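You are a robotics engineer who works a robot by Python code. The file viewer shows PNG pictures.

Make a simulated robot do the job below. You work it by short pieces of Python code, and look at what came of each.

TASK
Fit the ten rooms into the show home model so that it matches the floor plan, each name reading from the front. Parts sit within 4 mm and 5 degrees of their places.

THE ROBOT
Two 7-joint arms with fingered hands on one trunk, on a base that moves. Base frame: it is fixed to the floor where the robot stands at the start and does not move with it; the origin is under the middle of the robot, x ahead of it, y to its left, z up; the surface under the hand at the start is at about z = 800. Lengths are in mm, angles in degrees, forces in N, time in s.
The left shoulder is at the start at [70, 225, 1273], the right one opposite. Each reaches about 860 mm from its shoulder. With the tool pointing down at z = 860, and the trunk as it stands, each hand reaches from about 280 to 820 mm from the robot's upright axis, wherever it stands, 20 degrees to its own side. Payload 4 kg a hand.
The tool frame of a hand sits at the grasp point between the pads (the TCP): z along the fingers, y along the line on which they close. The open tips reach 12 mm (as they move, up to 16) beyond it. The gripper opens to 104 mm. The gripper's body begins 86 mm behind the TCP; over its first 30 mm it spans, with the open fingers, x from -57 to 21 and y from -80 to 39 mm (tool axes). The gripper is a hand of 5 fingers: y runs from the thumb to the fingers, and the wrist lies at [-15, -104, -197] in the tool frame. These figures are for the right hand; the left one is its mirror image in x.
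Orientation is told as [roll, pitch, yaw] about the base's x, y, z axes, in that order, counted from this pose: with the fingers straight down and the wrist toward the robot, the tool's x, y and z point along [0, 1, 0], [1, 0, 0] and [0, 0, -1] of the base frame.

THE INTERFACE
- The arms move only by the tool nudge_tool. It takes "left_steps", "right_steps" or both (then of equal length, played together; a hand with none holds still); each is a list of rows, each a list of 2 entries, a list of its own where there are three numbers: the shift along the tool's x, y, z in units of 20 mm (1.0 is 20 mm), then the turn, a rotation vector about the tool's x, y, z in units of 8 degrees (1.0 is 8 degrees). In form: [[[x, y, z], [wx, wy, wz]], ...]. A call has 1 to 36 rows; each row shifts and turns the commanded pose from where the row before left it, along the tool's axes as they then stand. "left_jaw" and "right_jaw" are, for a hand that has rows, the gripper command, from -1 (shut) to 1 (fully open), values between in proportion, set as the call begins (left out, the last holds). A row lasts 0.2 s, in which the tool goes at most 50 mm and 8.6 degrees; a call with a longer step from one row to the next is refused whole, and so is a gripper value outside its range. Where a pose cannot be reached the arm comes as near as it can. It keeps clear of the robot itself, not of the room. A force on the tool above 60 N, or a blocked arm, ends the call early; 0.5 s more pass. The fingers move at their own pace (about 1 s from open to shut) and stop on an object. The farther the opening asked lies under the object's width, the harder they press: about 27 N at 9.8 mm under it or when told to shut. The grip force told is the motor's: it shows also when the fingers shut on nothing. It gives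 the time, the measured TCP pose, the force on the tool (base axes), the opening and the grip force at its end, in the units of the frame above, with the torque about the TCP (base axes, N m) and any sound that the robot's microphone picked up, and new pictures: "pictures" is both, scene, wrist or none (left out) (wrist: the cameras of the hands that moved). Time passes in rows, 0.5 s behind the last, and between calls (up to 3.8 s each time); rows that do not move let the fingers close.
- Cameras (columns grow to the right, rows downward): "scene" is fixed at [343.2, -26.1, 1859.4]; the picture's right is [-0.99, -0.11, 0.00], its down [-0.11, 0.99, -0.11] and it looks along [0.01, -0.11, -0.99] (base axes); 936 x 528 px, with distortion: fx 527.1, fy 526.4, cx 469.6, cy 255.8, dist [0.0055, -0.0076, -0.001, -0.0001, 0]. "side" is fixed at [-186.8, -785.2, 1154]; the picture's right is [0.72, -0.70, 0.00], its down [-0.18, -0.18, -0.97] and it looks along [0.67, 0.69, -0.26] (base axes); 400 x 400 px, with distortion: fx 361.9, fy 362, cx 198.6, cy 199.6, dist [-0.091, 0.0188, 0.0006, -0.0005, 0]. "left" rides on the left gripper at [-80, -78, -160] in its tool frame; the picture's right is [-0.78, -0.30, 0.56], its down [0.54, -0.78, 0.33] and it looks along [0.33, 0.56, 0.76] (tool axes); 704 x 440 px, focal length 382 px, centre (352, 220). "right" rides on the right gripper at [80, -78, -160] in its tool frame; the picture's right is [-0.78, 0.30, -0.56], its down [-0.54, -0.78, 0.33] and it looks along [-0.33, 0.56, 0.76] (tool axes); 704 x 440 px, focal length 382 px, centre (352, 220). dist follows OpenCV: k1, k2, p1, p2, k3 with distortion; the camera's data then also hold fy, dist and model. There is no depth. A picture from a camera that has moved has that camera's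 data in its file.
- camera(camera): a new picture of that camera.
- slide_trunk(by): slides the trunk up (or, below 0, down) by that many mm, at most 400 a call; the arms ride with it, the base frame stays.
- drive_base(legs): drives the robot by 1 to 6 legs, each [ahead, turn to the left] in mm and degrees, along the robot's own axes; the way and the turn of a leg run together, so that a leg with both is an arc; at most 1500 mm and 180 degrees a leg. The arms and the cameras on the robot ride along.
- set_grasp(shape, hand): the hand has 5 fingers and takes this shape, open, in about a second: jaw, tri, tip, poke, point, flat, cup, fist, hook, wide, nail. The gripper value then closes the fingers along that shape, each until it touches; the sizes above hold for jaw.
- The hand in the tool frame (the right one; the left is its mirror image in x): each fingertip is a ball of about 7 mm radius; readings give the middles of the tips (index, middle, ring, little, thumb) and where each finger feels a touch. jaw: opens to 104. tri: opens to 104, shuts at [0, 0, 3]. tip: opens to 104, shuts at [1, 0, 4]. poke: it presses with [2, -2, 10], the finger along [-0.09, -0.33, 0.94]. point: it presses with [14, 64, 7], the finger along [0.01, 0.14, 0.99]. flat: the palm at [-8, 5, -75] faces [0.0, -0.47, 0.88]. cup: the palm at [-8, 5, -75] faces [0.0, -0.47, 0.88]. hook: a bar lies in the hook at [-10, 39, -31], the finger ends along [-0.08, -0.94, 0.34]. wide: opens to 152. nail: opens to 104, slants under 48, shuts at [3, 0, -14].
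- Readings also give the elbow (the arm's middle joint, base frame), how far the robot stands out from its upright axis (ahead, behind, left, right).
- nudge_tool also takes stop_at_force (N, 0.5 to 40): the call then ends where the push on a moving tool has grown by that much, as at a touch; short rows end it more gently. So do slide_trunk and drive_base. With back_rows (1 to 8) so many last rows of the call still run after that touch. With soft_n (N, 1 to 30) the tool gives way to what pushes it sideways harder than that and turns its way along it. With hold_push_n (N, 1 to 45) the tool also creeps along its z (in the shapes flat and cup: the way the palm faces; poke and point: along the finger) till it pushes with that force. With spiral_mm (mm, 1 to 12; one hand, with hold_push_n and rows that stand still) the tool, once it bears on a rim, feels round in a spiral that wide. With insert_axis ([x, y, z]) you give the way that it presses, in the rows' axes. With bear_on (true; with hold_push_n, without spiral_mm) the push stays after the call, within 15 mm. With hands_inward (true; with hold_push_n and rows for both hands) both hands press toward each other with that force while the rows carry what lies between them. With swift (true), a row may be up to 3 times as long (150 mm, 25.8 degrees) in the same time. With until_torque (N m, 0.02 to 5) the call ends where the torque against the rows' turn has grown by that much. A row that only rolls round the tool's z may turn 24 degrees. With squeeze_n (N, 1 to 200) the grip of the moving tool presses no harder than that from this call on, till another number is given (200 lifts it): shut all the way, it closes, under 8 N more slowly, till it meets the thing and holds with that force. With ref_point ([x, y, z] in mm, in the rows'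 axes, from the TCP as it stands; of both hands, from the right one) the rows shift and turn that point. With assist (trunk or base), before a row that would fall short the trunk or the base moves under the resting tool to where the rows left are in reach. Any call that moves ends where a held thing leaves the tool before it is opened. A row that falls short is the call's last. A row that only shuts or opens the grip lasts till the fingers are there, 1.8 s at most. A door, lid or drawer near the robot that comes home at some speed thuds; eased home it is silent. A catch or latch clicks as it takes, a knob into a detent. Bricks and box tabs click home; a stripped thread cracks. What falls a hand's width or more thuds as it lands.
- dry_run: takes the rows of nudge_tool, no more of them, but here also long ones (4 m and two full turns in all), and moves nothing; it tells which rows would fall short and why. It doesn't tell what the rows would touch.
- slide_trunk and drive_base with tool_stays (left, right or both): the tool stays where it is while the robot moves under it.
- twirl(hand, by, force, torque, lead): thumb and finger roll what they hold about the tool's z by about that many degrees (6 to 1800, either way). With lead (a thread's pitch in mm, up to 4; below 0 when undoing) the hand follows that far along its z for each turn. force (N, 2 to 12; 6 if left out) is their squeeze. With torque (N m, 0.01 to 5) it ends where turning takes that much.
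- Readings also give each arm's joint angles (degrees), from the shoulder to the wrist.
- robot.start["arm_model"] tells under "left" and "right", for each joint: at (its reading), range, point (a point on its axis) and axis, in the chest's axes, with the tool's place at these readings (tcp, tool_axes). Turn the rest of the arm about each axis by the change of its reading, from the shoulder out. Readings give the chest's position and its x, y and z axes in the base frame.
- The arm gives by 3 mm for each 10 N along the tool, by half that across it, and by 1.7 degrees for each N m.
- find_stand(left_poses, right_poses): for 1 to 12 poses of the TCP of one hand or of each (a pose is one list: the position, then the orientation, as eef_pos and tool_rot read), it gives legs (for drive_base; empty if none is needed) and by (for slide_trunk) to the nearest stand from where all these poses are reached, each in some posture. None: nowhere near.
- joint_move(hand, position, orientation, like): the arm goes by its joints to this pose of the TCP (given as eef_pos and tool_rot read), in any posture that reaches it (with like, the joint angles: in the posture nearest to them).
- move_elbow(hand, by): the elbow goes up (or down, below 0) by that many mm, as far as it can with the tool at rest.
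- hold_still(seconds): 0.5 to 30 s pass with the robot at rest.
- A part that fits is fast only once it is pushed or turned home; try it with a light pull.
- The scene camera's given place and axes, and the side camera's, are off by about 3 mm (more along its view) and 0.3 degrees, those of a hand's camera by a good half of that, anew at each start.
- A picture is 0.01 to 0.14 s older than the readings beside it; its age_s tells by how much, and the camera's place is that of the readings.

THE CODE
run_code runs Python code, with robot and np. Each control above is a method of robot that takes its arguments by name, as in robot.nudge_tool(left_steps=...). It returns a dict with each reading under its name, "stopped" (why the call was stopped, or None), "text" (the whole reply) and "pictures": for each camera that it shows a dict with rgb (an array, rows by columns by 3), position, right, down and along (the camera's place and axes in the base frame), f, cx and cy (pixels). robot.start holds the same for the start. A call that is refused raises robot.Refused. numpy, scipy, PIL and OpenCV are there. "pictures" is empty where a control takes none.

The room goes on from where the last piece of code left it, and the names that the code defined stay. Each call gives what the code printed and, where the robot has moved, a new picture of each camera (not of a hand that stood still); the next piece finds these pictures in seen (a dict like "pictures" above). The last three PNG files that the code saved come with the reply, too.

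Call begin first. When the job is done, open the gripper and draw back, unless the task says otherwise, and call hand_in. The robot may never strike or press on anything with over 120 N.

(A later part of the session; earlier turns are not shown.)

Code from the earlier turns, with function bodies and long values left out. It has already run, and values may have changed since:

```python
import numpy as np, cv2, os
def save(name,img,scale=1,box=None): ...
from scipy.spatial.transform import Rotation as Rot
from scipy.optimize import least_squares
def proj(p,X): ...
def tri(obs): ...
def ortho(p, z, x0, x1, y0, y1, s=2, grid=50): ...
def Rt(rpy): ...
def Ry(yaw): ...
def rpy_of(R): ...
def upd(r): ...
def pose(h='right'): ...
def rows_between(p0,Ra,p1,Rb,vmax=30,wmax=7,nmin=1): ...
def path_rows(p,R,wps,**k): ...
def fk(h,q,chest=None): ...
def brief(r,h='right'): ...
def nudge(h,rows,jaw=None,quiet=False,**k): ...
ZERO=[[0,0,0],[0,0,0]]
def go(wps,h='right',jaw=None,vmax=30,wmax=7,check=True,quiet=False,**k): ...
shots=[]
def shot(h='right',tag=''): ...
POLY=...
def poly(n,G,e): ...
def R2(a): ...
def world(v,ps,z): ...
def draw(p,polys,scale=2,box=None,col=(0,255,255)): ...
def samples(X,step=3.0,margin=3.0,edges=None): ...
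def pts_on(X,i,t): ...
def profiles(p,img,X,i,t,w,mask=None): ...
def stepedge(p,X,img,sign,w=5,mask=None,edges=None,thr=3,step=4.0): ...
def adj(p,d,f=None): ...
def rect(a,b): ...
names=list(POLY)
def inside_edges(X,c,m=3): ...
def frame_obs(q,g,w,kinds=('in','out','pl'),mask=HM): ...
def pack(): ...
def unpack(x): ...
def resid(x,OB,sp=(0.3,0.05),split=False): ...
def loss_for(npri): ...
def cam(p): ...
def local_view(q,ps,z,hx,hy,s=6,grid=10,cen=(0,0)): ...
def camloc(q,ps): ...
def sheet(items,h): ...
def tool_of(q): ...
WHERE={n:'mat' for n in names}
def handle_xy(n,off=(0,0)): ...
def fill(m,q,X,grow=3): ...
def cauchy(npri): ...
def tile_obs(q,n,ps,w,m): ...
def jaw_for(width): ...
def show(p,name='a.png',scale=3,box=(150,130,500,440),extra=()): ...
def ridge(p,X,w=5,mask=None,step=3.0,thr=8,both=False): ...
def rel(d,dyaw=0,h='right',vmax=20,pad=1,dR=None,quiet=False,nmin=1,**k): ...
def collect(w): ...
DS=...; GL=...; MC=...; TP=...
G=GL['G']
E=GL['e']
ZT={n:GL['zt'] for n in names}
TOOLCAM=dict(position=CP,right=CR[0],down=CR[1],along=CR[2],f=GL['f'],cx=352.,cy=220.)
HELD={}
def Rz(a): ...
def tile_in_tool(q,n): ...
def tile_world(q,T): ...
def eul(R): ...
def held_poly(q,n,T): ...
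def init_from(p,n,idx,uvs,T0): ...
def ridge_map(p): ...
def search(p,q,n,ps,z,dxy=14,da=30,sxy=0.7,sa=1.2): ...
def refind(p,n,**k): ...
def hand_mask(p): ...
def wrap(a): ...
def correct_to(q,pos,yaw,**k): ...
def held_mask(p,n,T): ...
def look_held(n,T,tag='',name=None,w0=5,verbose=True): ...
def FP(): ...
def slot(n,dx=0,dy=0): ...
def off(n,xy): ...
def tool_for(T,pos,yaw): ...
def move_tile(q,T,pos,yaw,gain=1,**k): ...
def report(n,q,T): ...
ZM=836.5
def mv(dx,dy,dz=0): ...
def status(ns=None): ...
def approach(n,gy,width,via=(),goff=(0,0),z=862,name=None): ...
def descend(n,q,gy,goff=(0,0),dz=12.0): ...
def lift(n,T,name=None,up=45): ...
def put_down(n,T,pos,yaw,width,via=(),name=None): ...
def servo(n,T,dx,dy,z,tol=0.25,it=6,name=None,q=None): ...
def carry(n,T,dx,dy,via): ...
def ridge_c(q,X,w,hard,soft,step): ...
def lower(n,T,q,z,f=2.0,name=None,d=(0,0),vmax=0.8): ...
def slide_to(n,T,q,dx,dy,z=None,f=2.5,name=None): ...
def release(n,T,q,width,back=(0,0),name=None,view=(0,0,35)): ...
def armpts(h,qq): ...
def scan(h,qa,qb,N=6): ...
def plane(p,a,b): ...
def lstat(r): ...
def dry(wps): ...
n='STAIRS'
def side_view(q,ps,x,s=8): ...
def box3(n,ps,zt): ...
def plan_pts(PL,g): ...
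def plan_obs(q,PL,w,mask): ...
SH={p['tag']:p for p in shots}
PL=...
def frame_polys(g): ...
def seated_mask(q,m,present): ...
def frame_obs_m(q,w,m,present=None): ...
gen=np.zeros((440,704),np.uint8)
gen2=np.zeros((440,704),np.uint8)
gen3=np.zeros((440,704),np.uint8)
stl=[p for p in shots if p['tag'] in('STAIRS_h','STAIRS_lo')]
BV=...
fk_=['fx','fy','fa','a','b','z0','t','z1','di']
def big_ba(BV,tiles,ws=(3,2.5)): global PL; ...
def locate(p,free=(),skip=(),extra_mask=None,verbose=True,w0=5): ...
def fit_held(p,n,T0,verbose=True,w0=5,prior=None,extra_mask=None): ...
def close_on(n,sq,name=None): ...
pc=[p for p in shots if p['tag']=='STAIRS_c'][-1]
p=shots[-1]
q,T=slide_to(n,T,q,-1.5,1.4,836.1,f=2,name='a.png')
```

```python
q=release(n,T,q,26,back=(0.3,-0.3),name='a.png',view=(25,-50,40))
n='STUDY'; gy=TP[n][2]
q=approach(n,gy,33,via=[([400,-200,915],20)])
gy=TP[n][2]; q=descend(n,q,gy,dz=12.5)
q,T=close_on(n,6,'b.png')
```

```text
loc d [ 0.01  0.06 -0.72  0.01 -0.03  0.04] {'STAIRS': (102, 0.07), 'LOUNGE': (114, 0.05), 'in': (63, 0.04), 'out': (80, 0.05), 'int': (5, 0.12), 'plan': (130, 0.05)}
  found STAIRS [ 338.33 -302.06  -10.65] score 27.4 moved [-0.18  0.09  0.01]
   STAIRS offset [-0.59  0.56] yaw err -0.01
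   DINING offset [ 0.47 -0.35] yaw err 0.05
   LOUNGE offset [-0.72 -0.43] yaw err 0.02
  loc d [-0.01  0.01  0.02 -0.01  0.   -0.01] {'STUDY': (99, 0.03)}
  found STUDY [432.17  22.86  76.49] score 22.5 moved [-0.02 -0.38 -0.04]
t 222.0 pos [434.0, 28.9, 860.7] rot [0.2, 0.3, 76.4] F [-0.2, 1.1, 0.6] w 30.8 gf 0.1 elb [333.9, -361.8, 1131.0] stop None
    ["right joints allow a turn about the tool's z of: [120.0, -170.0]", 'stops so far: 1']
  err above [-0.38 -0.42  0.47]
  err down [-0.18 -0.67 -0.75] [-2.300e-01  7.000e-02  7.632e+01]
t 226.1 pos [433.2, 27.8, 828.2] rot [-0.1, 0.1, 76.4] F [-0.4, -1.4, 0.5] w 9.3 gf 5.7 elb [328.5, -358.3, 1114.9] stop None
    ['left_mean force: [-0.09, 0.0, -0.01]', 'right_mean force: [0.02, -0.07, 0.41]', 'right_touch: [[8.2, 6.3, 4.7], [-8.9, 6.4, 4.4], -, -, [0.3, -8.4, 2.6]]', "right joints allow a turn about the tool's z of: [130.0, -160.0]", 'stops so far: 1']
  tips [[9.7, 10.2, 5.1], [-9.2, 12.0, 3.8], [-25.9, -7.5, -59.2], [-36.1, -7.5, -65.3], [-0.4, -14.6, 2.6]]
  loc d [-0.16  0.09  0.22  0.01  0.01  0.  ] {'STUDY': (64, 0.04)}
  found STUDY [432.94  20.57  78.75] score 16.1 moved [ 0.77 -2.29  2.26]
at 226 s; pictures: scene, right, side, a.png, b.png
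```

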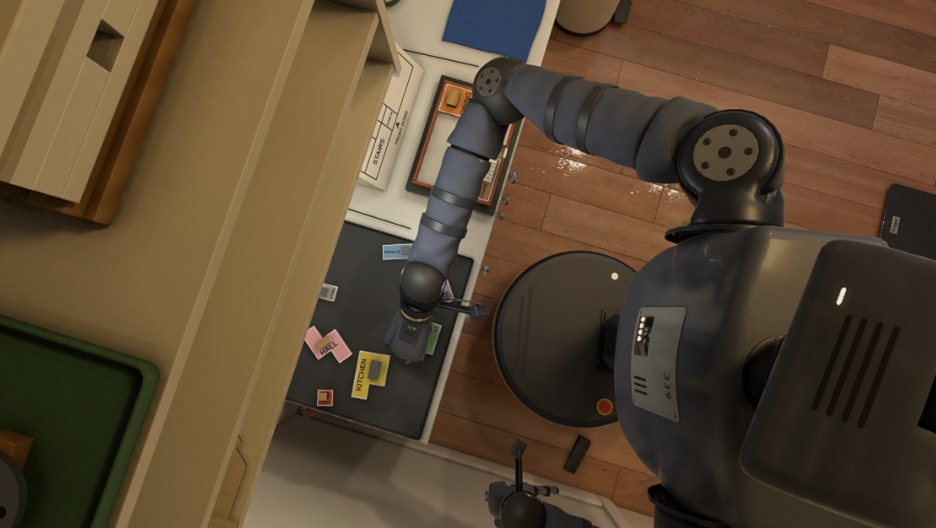

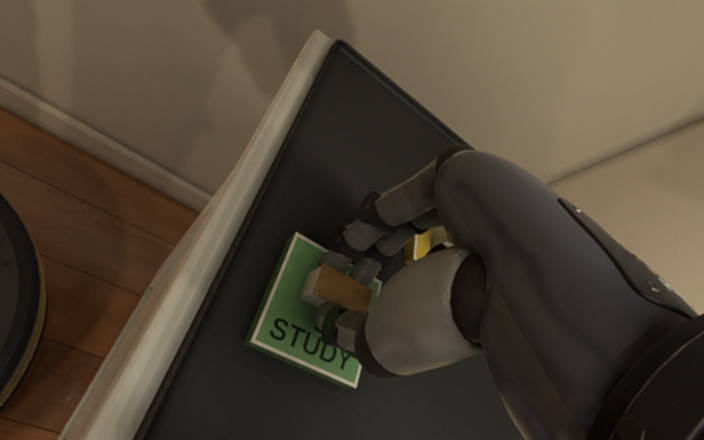

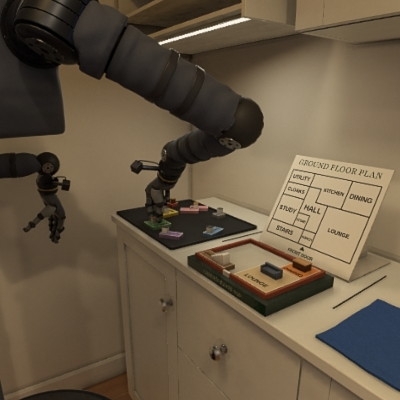

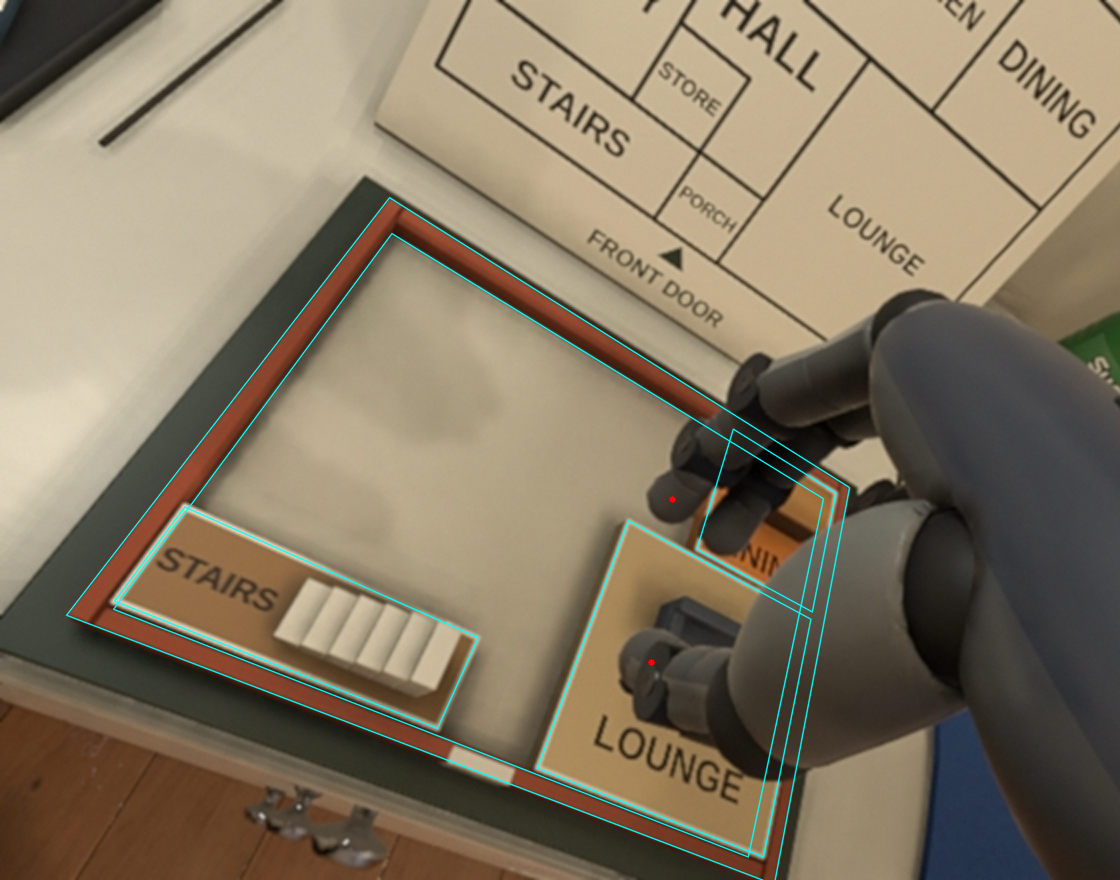

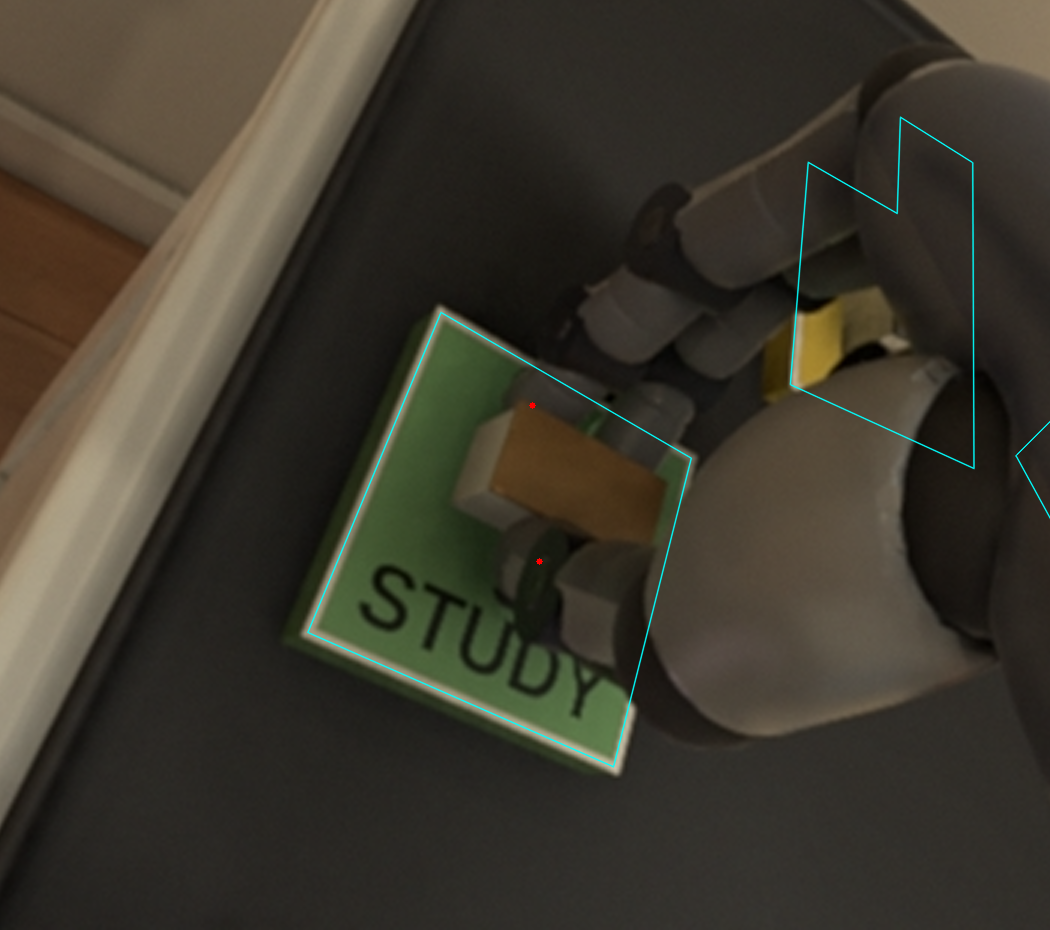

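```python
p,q,T=lift(n,T,up=58)
q,T=carry(n,T,4,-4,[([400,-200,905],20)])
q,T=servo(n,T,4,-4,849,q=q,tol=1.0)
q,T=lower(n,T,q,836.7,vmax=1.2)
q,T=slide_to(n,T,q,-1.0,0.2,836.5)
q,T=slide_to(n,T,q,-2.4,1.4,836.3,f=2,name='a.png')
```

```text
held at [433.4   20.25 826.16] [-2.75  0.87 79.79] in tool [-0.96 -8.13 11.98]
t 228.9 pos [433.1, 27.7, 897.9] rot [-0.2, 0.1, 76.4] F [0.3, 0.1, -0.9] w 7.4 gf 5.2 elb [338.2, -371.3, 1150.2] stop None
    ['right_touch: [[7.6, 5.0, 4.6], [-8.8, 6.4, 4.6], -, -, [0.5, -8.9, 3.2]]', "right joints allow a turn about the tool's z of: [100.0, -170.0]", 'stops so far: 1']
  held: grip shift [ 0.19 -0.36 -0.38 -0.14 -0.98 -0.92] good pts/edge [58, 13, 23, 58] res 0.02
  loc d [ 0.23 -0.27  0.08 -0.03 -0.02  0.02] {'STORE': (8, 0.07)}
  held at [432.84  20.32 884.32] [-9.300e-01 -1.000e-02  7.973e+01] in tool [-0.88 -8.02 12.09]
  held: grip shift [ 0.33 -0.27  0.01  0.46 -1.3   0.29] good pts/edge [58, 11, 0, 58] res 0.01
  loc d [ 1.23  0.09 -0.38 -0.07  0.12  0.01] {'CLOAKS': (86, 0.38), 'STAIRS': (74, 0.95), 'LOUNGE': (14, 0.18), 'in': (12, 0.17), 'out': (24, 0.11), 'int': (30, 0.59), 'plan': (147, 0.14)}
  held at [ 388.56 -301.57  879.31] [ -0.35   1.13 -11.92] in tool [-0.63 -8.04 12.4 ]
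  STUDY offset [ 3.63 -4.69] z 879.31 tilt [-0.35  1.13] yaw err -1.27
  STUDY offset [ 4.59 -2.8 ] z 849.1 tilt [ 0.19 -0.33] yaw err -0.22
  STUDY offset [ 4.3  -4.82] z 848.98 tilt [0.33 0.09] yaw err 1.47
  STUDY offset [ 4.99 -4.66] z 849.11 tilt [0.26 0.08] yaw err 0.66
  STUDY offset [ 3.36 -3.63] z 849.04 tilt [0.29 0.11] yaw err 0.15
  STUDY offset [ 3.49 -3.5 ] z 837.25 tilt [0.25 0.2 ] yaw err 0.1
    F [0.05, -0.07, -0.42] [58, 13, 21, 58]
  STUDY offset [-0.34  0.43] z 836.41 tilt [-0.18  0.02] yaw err 0.26
    F [-0.1, -0.05, 0.1] [58, 14, 19, 58]
t 244.8 pos [392.1, -294.8, 847.2] rot [1.1, -0.7, -14.4] F [0.1, -1.8, 0.1] w 8.6 gf 6.4 elb [140.1, -531.1, 1172.2] stop stopped in row 5 (right hand): the force on the tool changed by as much as was asked; the commanded pose now lies on the row's line, as far along as the tool got
    ['right_touch: [[8.1, 4.9, 4.0], [-8.8, 6.8, 4.0], -, -, [-0.3, -9.0, 3.4]]', "right joints allow a turn about the tool's z of: [90.0, -50.0]", 'stops so far: 1', "stopped in row 5 (right hand): the force on the tool changed by as much as was asked; the commanded pose now lies on the row's line, as far along as the tool got"]
  STUDY offset [-2.11  0.73] z 836.9 tilt [ 0.08 -0.43] yaw err 0.16
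    F [0.1, -1.8, 0.1] [13, 13, 19, 58]
at 245 s; pictures: scene, right, side, a.png
```

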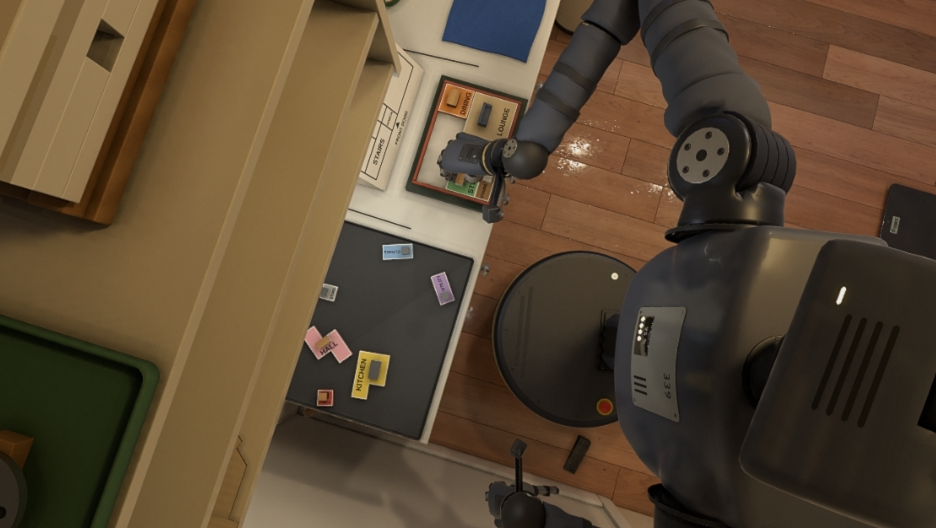

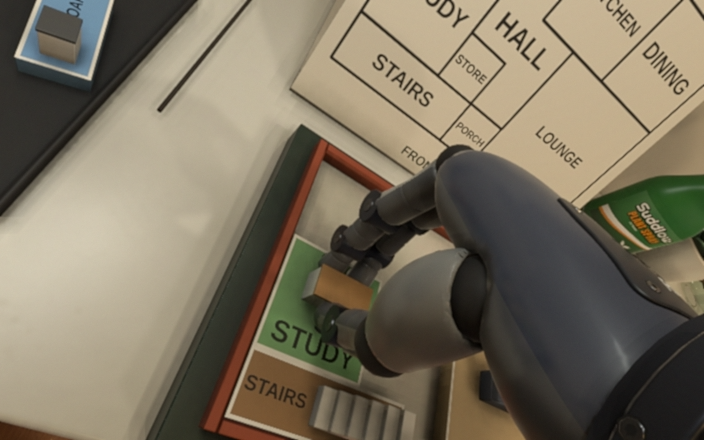

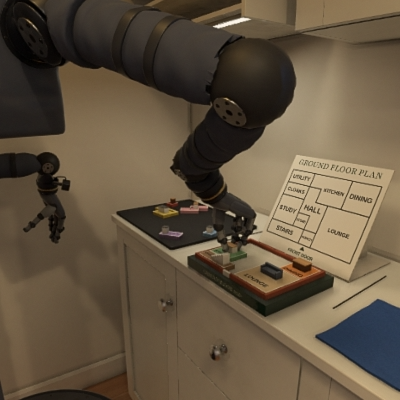

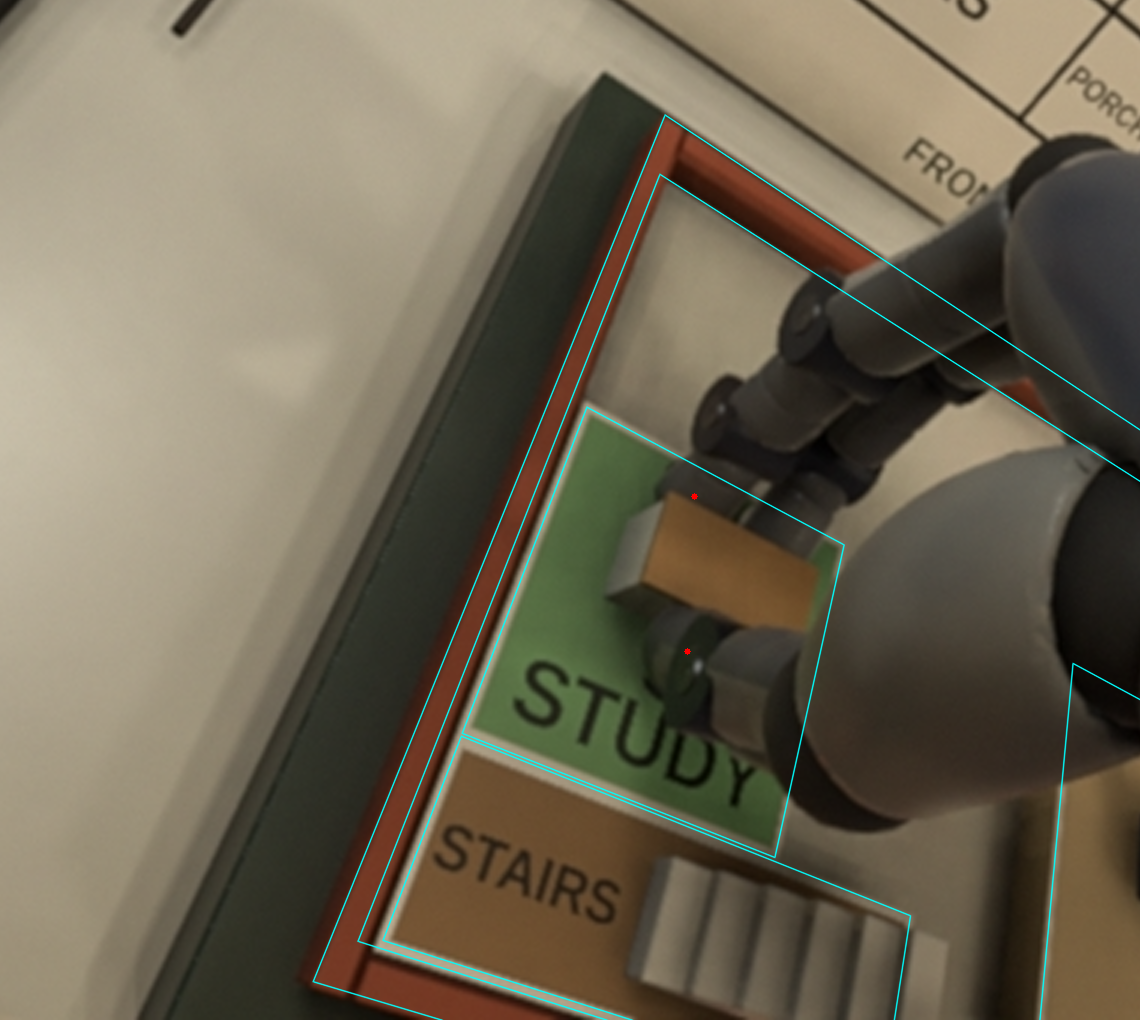

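```python
def inner_obs(q,X,w,m,step=2.0):
    """centre of the white line, found from its inner edge only"""
    img=q['rgb'].astype(float); img=0.8*img[...,2]+0.2*img[...,1]
    i,t=samples(X,step,3.0); P0=pts_on(X,i,t); d=np.roll(X,-1,0)-X; d/=np.linalg.norm(d,axis=1,keepdims=True); up=np.cross(d[0],d[1]); up*=np.sign(up@(q['position']-X[0])); nin=np.cross(up,d)[i]
    uv,nrm,s,pr,ok=profiles(q,img,X,i,t,w+2,m); k=((proj(q,P0+0.87*nin)-uv)*nrm).sum(1)
    g=-np.gradient(pr,s,axis=1); g2=np.where(np.abs(s[None]-k[:,None])<w,g,-99); j=np.clip(np.argmax(g2,1),1,len(s)-2); r=np.arange(len(j))
    a,b,c=g[r,j-1],g[r,j],g[r,j+1]; ok&=(b>3)&(b>=a)&(b>=c); o=s[j]+0.25*np.clip(0.5*(a-c)/(a-2*b+c-1e-9),-1,1)-k
    return i[ok],t[ok],(uv+nrm*o[:,None])[ok],nrm[ok]
from shapely.geometry import Point
```

```text
Traceback (most recent call last):
  File "code51", line 10, in <module>
    from shapely.geometry import Point
ModuleNotFoundError: No module named 'shapely'
at 245 s; pictures: none, as the robot has not moved
```

```python
def near_others(q,X,i,t,others,px=6.5):
    uv=proj(q,pts_on(X,i,t)); a=np.zeros(len(uv),bool)
    for O in others:
        c=proj(q,O).astype(np.float32)
        if np.abs(c).max()>4000: continue
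        a|=np.array([abs(cv2.pointPolygonTest(c,(float(u[0]),float(u[1])),True))<px for u in uv],bool)
    return a
def merge_obs(q,X,A,B,others):
    ka=~near_others(q,X,A[0],A[1],others); kb=near_others(q,X,B[0],B[1],others)
    return tuple(np.concatenate([a[ka],b[kb]]) for a,b in zip(A,B))
def seated_polys(skip=None): return [world(poly(k,G,E),TP[k],ZT[k]) for k in names if WHERE[k]=='model' and k!=skip]
HP=[]
def tile_obs(q,n,ps,w,m):
    X=world(poly(n,G,E),ps,ZT[n]); A=ridge(q,X,w,m,2.0)
    if WHERE[n]!='model': return A
    return merge_obs(q,X,A,inner_obs(q,X,min(w,3),m),seated_polys(n))
def fit_held(p,n,T0,verbose=True,w0=5,prior=None,extra_mask=None):
    t0,Ra=T0; x=np.zeros(6); q=dict(TOOLCAM,rgb=p['rgb']); tc,Rc=HELD[n]; gp=Rc.T@(np.array([0,0,3.5])-tc)
    v=np.c_[poly(n,G,E),np.zeros(len(POLY[n]))]
    tp_,Rw=tool_of(adj(p,MC,GL['f'])); others=[(O-tp_)@Rw for O in seated_polys()]
    def TT(x): return t0+Ra@x[:3],Ra@Rot.from_rotvec(np.radians(x[3:])).as_matrix()
    soft=hand_mask(p)
    for k,(w,fs) in enumerate(((w0,1.5),(3,0.6),(2.,0.3))):
        t_,R_=TT(x); m=np.zeros_like(soft); fill(m,q,box3(n,[0,0,0],0)@R_.T+t_,1); X=v@R_.T+t_
        i,t,mm,nr=merge_obs(q,X,ridge_c(q,X,w,m,soft,1.0),inner_obs(q,X,min(w,3),m|soft,1.0),others)
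        def res(x):
            t_,R_=TT(x); dg=(R_@gp+t_)-[0,0,3.5]; dr=np.degrees(Rot.from_matrix(R_@Rc.T).as_rotvec())
            return np.r_[((proj(q,pts_on(v@R_.T+t_,i,t))-mm)*nr).sum(1),np.r_[dg/[1.2,1.,0.6],dr/[1.5,2.5,4]]*0.4]
        s=least_squares(res,x,loss=cauchy(6),f_scale=fs); x=s.x
    r=np.abs(res(x)[:-6]); p['fitq']=np.bincount(i[r<0.4],minlength=len(v)).tolist()
    if verbose: print('  held: grip shift',(res(x)[-6:]/0.4*[1.2,1,0.6,1.5,2.5,4]).round(2),'good pts/edge',p['fitq'],'res',np.median(r).round(2))
    return TT(x)
p=shots[-1]; T=fit_held(p,n,T); q,_=locate(p,extra_mask=held_mask(p,n,T)); report(n,q,T)
ph=[s_ for s_ in shots if s_['tag']=='STUDY_h'][-1]; Th=fit_held(ph,n,T); qh,_=locate(ph,extra_mask=held_mask(ph,n,Th)); show(ph,'b.png',2,(0,0,704,440),extra=[held_poly(qh,n,Th)]+list(frame_polys(GL).values()))
q=release(n,T,q,26,back=(0.2,-0.4),name='a.png',view=(-10,-80,40))
```

```text
held: grip shift [-0.11 -0.03 -0.34  0.78 -1.49 -1.32] good pts/edge [57, 11, 19, 58] res 0.02
  loc d [-0.72 -0.39  0.46 -0.1   0.07 -0.02] {'CLOAKS': (58, 0.2), 'STAIRS': (29, 1.63), 'LOUNGE': (12, 0.2), 'in': (10, 0.34), 'out': (12, 0.34), 'int': (14, 0.96), 'plan': (122, 0.1)}
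  STUDY offset [-1.74  0.58] z 836.48 tilt [-0.14  0.03] yaw err 0.01
  held: grip shift [ 0.33 -0.27  0.01  0.46 -1.3   0.29] good pts/edge [58, 11, 0, 58] res 0.01
  loc d [ 1.23  0.09 -0.38 -0.07  0.12  0.01] {'CLOAKS': (86, 0.38), 'STAIRS': (74, 0.96), 'LOUNGE': (13, 0.09), 'in': (12, 0.17), 'out': (24, 0.12), 'int': (30, 0.59), 'plan': (147, 0.14)}
  loc d [ 0.09 -0.13 -0.38  0.05  0.    0.04] {'STUDY': (116, 0.07), 'STAIRS': (111, 0.08), 'DINING': (13, 0.29), 'LOUNGE': (99, 0.04), 'in': (46, 0.05), 'out': (78, 0.06), 'int': (5, 0.04), 'plan': (138, 0.06)}
  found STUDY [ 384.78 -295.54  -10.67] score 25.9 moved [ 0.53 -0.14 -0.04]
   STUDY offset [-1.2   0.54] yaw err -0.03
   STAIRS offset [-0.59  0.56] yaw err -0.01
   DINING offset [ 0.47 -0.35] yaw err 0.05
   LOUNGE offset [-0.72 -0.43] yaw err 0.02
at 251 s; pictures: scene, right, side, b.png, a.png
```

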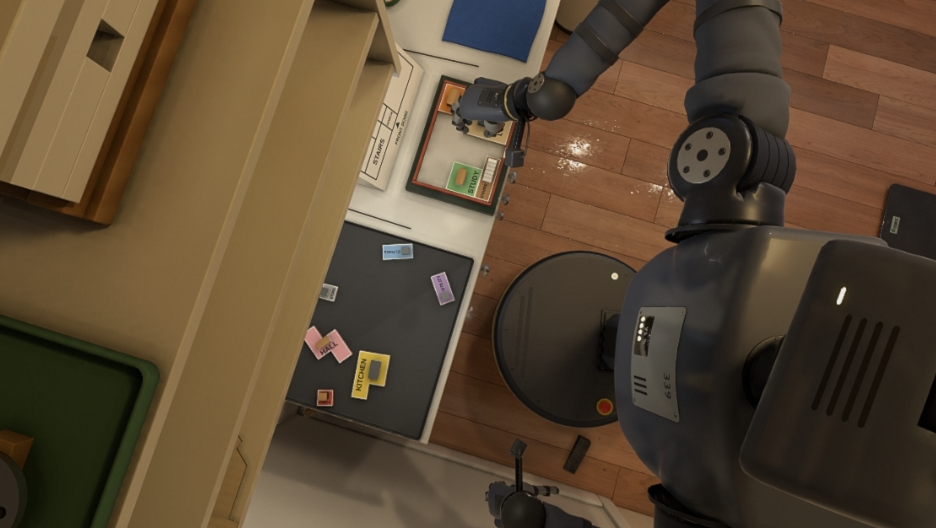

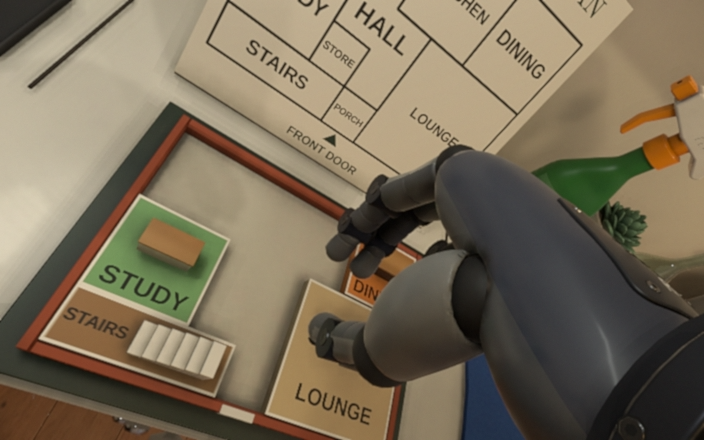

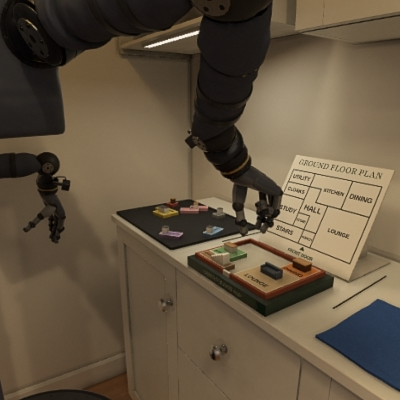

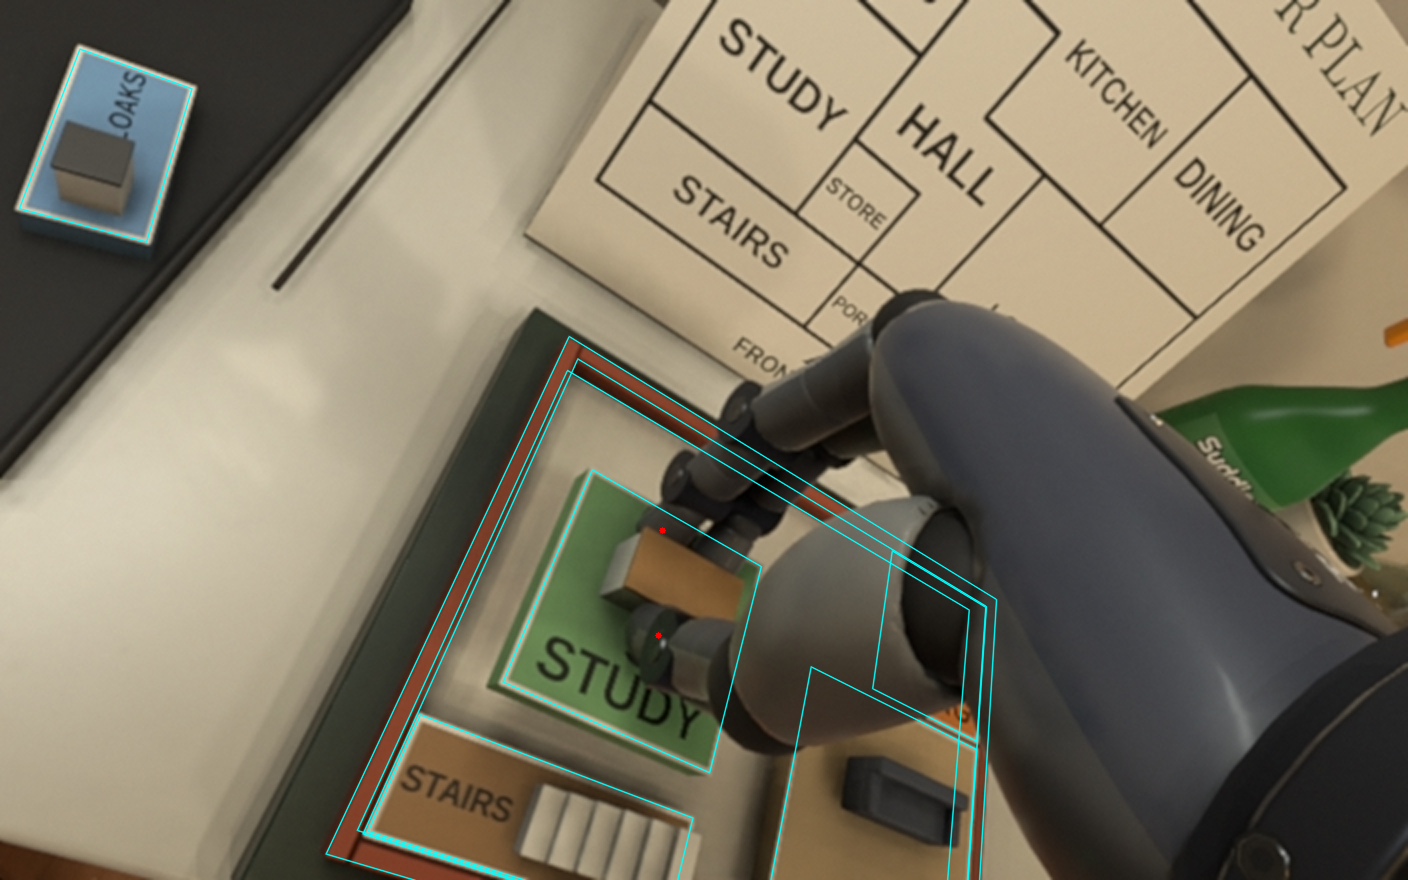

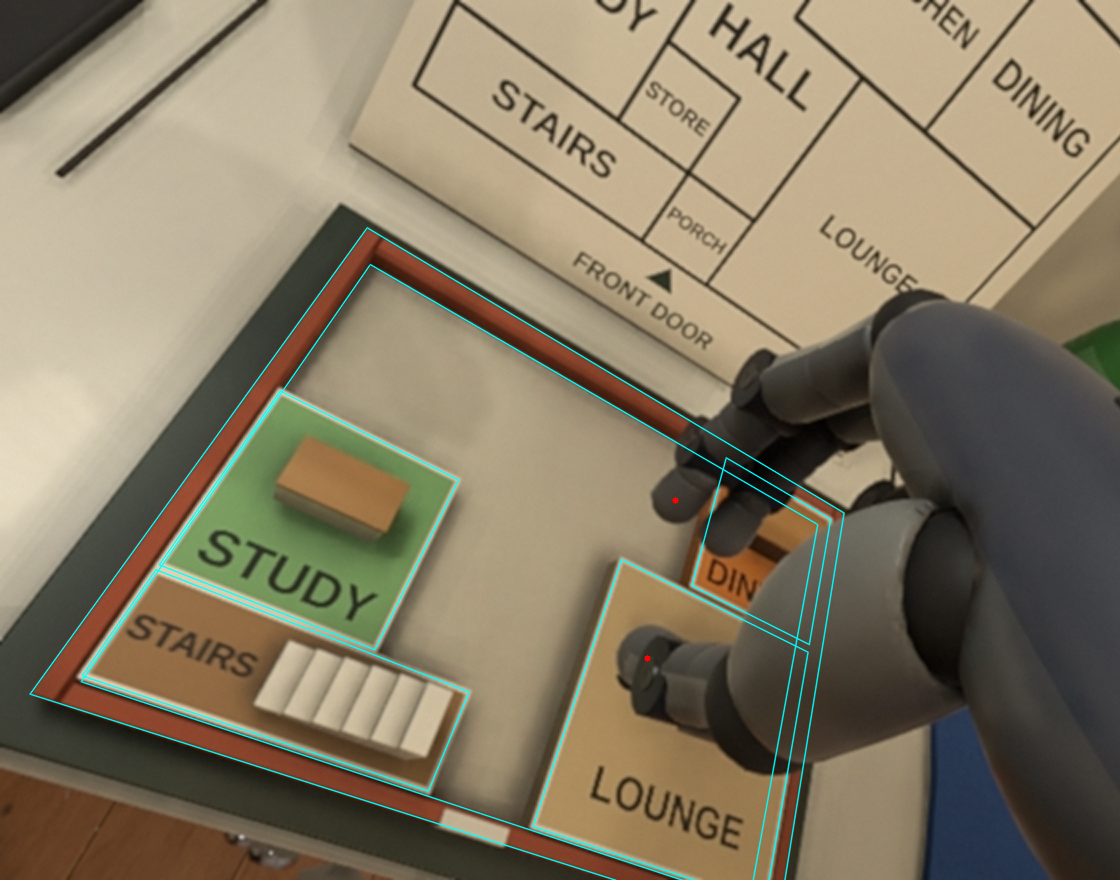

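```python
_locate=locate
def locate(p,free=(),skip=(),extra_mask=None,verbose=True,w0=5):
    if p['tp'][1]<-215: skip=list(skip)+[k for k in names if WHERE[k]=='mat']
    return _locate(p,free,skip,extra_mask,verbose,w0)
ph=[s_ for s_ in shots if s_['tag']=='STUDY_h'][-1]; qh,_=locate(ph,skip=['STUDY'],extra_mask=held_mask(ph,n,Th))
r=upd(robot.set_grasp(shape='tip',hand='right'))
n='CLOAKS'; gy=TP[n][2]
q=approach(n,gy,31,via=[([420,-230,915],40)],name='a.png')
gy=TP[n][2]; q=descend(n,q,gy,dz=12.3)
q,T=close_on(n,3,'b.png')
```

```text
loc d [ 0.58 -0.27  0.39 -0.01 -0.05 -0.  ] {'STAIRS': (74, 0.12), 'LOUNGE': (14, 0.1), 'in': (12, 0.04), 'out': (24, 0.11), 'int': (14, 0.34), 'plan': (147, 0.03)}
  loc d [ 0.24 -0.32 -0.4  -0.01 -0.07 -0.06] {'UTILITY': (70, 0.04), 'CLOAKS': (38, 0.02), 'PORCH': (15, 0.04), 'KITCHEN': (85, 0.06)}
  found CLOAKS [ 500.69 -138.97   98.8 ] score 11.4 moved [-0.21 -0.03 -0.06]
t 257.1 pos [485.4, -143.4, 861.7] rot [0.0, 0.0, 98.9] F [0.1, 0.2, 0.0] w 29.7 gf 0.0 elb [286.9, -435.0, 1144.1] stop None
    ["right joints allow a turn about the tool's z of: [200.0, -130.0]", 'stops so far: 1']
  err above [-0.61  1.02  0.32]
  err down [ 0.35 -1.7  -0.23] [ 3.000e-02 -2.000e-02  9.883e+01]
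  err down [ 0.37 -0.4  -0.3 ]
t 261.8 pos [484.1, -143.3, 826.9] rot [0.0, 0.0, 98.9] F [0.0, -0.4, 0.3] w 7.9 gf 3.5 elb [285.7, -426.6, 1125.1] stop None
    ['left_mean force: [0.25, 0.2, 0.18]', 'right_mean force: [0.04, -0.02, 0.13]', 'right_touch: [[1.3, 7.6, 4.0], -, -, -, [0.4, -6.3, 3.3]]', "right joints allow a turn about the tool's z of: [180.0, -130.0]", 'stops so far: 1']
  tips [[1.3, 13.4, 3.7], [-9.1, -2.9, -50.8], [-25.1, -7.0, -59.1], [-36.5, -8.3, -64.5], [-0.1, -11.4, 3.6]]
  loc d [-0.68 -1.12 -0.4  -0.07  0.   -0.05] {'UTILITY': (70, 0.07), 'CLOAKS': (18, 0.02), 'PORCH': (17, 0.04), 'KITCHEN': (107, 0.06)}
  found CLOAKS [ 500.7  -138.85   99.93] score 5.6 moved [0.01 0.12 1.13]
at 262 s; pictures: scene, right, side, a.png, b.png
```

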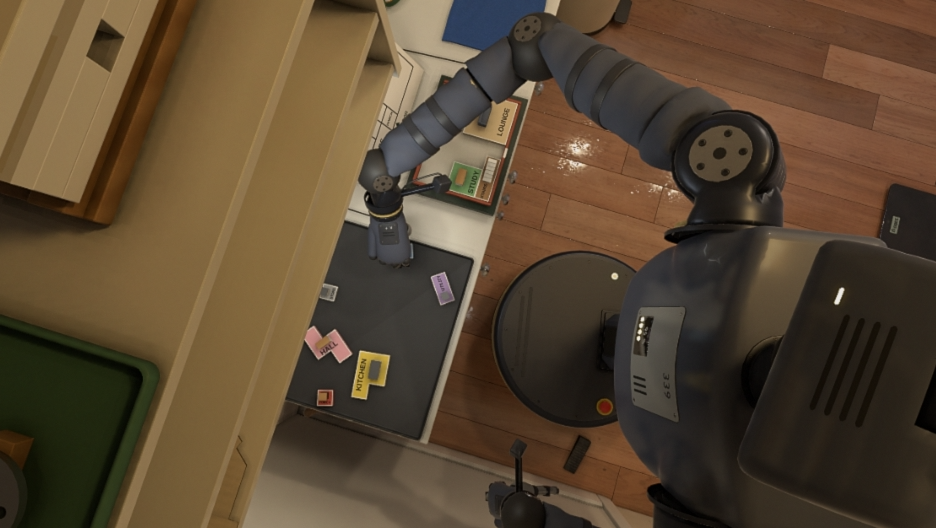

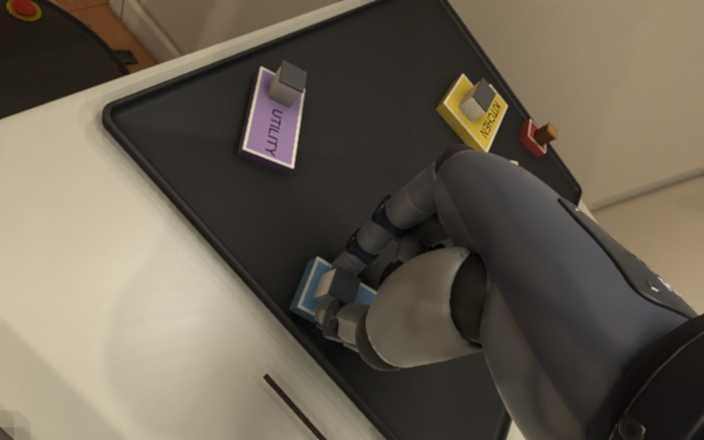

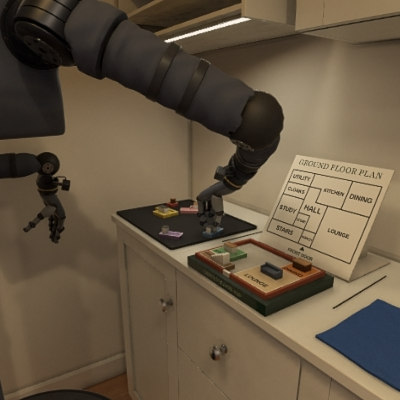

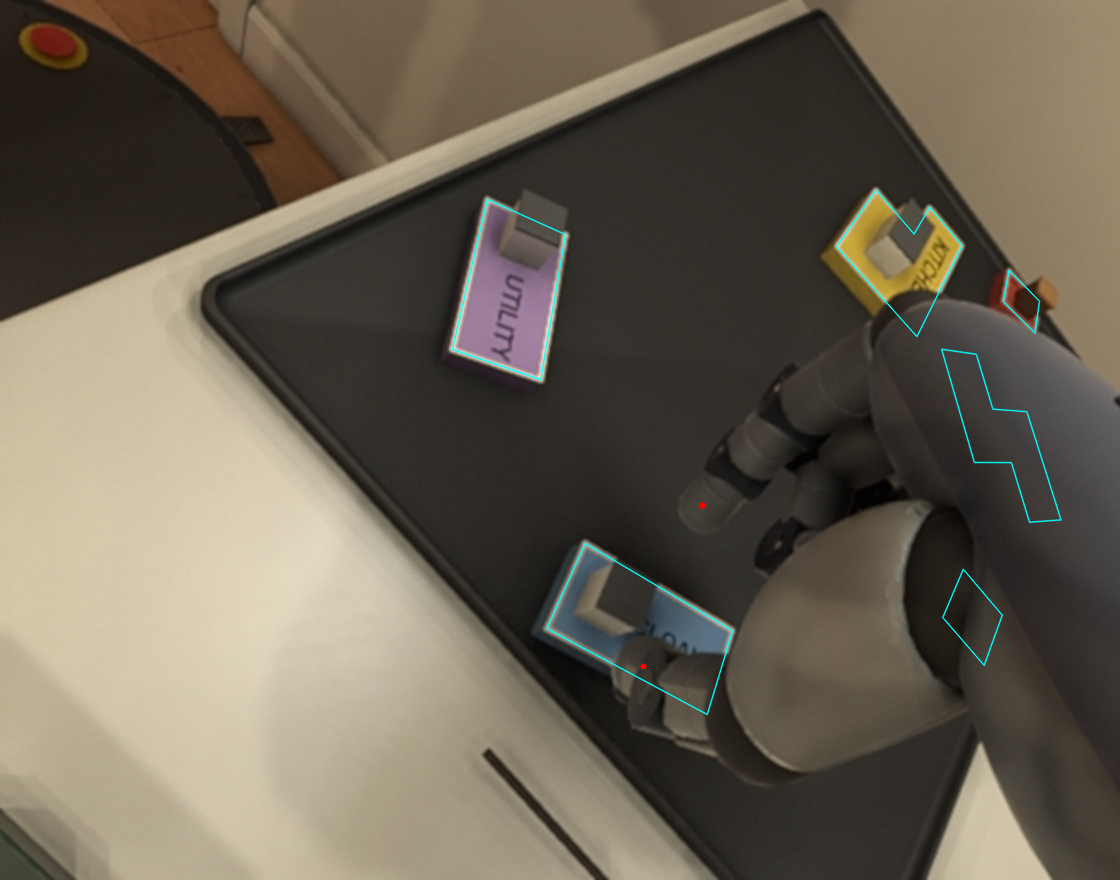

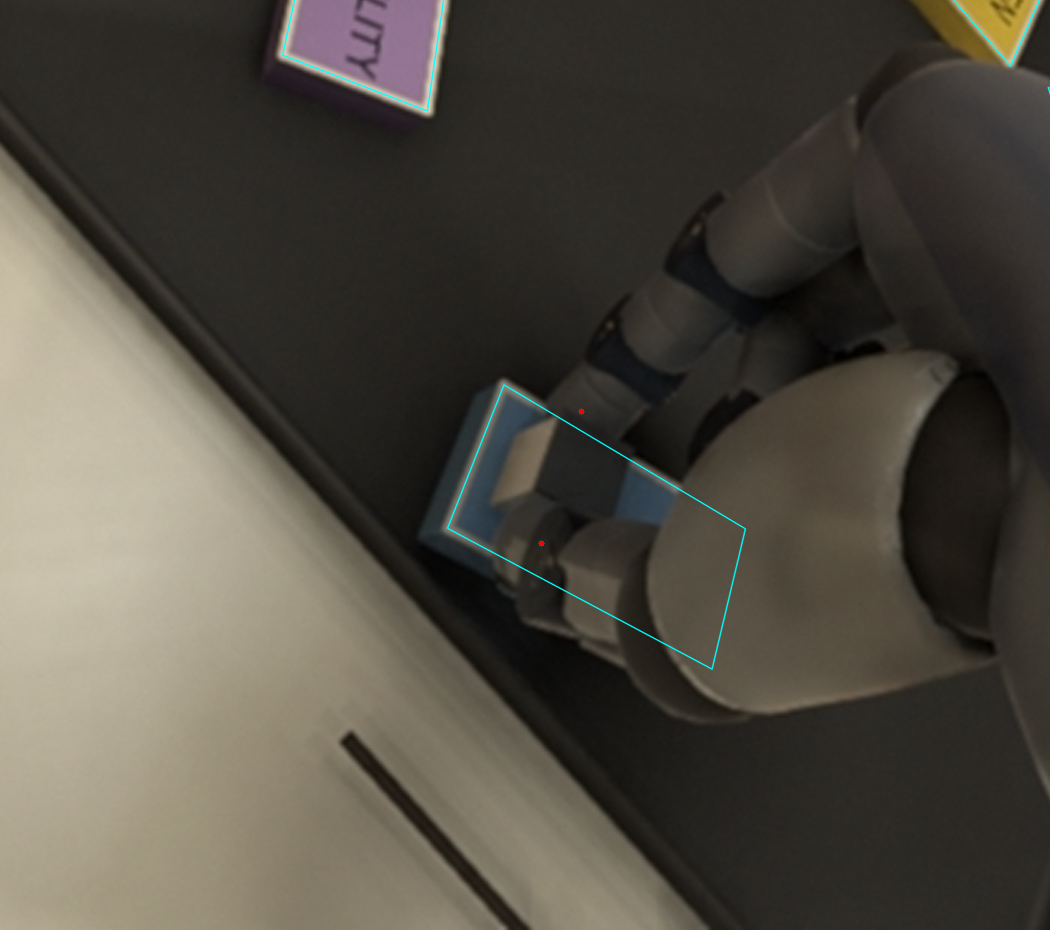

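```python
p,q,T=lift(n,T,up=58)
q,T=carry(n,T,3,-4,[([450,-220,900],40)])
q,T=servo(n,T,3,-4,851,q=q,tol=1.0,name='a.png')
ps_=shot('side'); save('b.png',draw(ps_,[held_poly(q,n,T)]+seated_polys(),8,(190,220,300,290)))
```

```text
held at [ 500.5  -137.71  826.15] [ 1.3   0.56 99.84] in tool [-15.63   0.77  12.61]
t 264.8 pos [484.7, -140.8, 895.6] rot [0.0, 0.0, 98.9] F [0.0, 0.7, -1.1] w 7.7 gf 3.5 elb [288.2, -442.0, 1156.4] stop None
    ['right_touch: [[0.5, 8.0, 4.1], -, -, -, [0.2, -6.4, 3.9]]', "right joints allow a turn about the tool's z of: [150.0, -130.0]", 'stops so far: 1']
  held: grip shift [ 0.16 -0.11  0.05  0.55  1.21  0.18] good pts/edge [5, 0, 21, 28] res 0.04
  loc d [ 0.28 -0.4  -0.07 -0.02 -0.06 -0.07] {'UTILITY': (70, 0.03), 'KITCHEN': (68, 0.06)}
  held at [ 499.9  -137.61  883.57] [ 1.08  0.51 99.77] in tool [-15.61   0.69  12.57]
  held: grip shift [-0.11 -0.14  0.22  2.41  0.99  0.54] good pts/edge [7, 0, 20, 28] res 0.02
  loc d [ 0.96 -0.25  0.62  0.01 -0.1  -0.07] {'STUDY': (79, 0.08), 'DINING': (47, 0.17), 'LOUNGE': (38, 0.2), 'in': (5, 0.16), 'out': (17, 0.22), 'int': (14, 0.63), 'plan': (150, 0.07)}
  held at [ 431.62 -310.88  881.  ] [ -0.52   1.64 -11.23] in tool [-15.91   0.26  12.7 ]
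  CLOAKS offset [ 2.61 -5.89] z 881.0 tilt [-0.52  1.64] yaw err -0.58
  CLOAKS offset [ 2.38 -2.39] z 851.34 tilt [0.4  0.53] yaw err -0.81
  CLOAKS offset [ 2.65 -3.94] z 850.63 tilt [0.12 0.24] yaw err -0.01
at 272 s; pictures: scene, right, side, a.png, b.png
```

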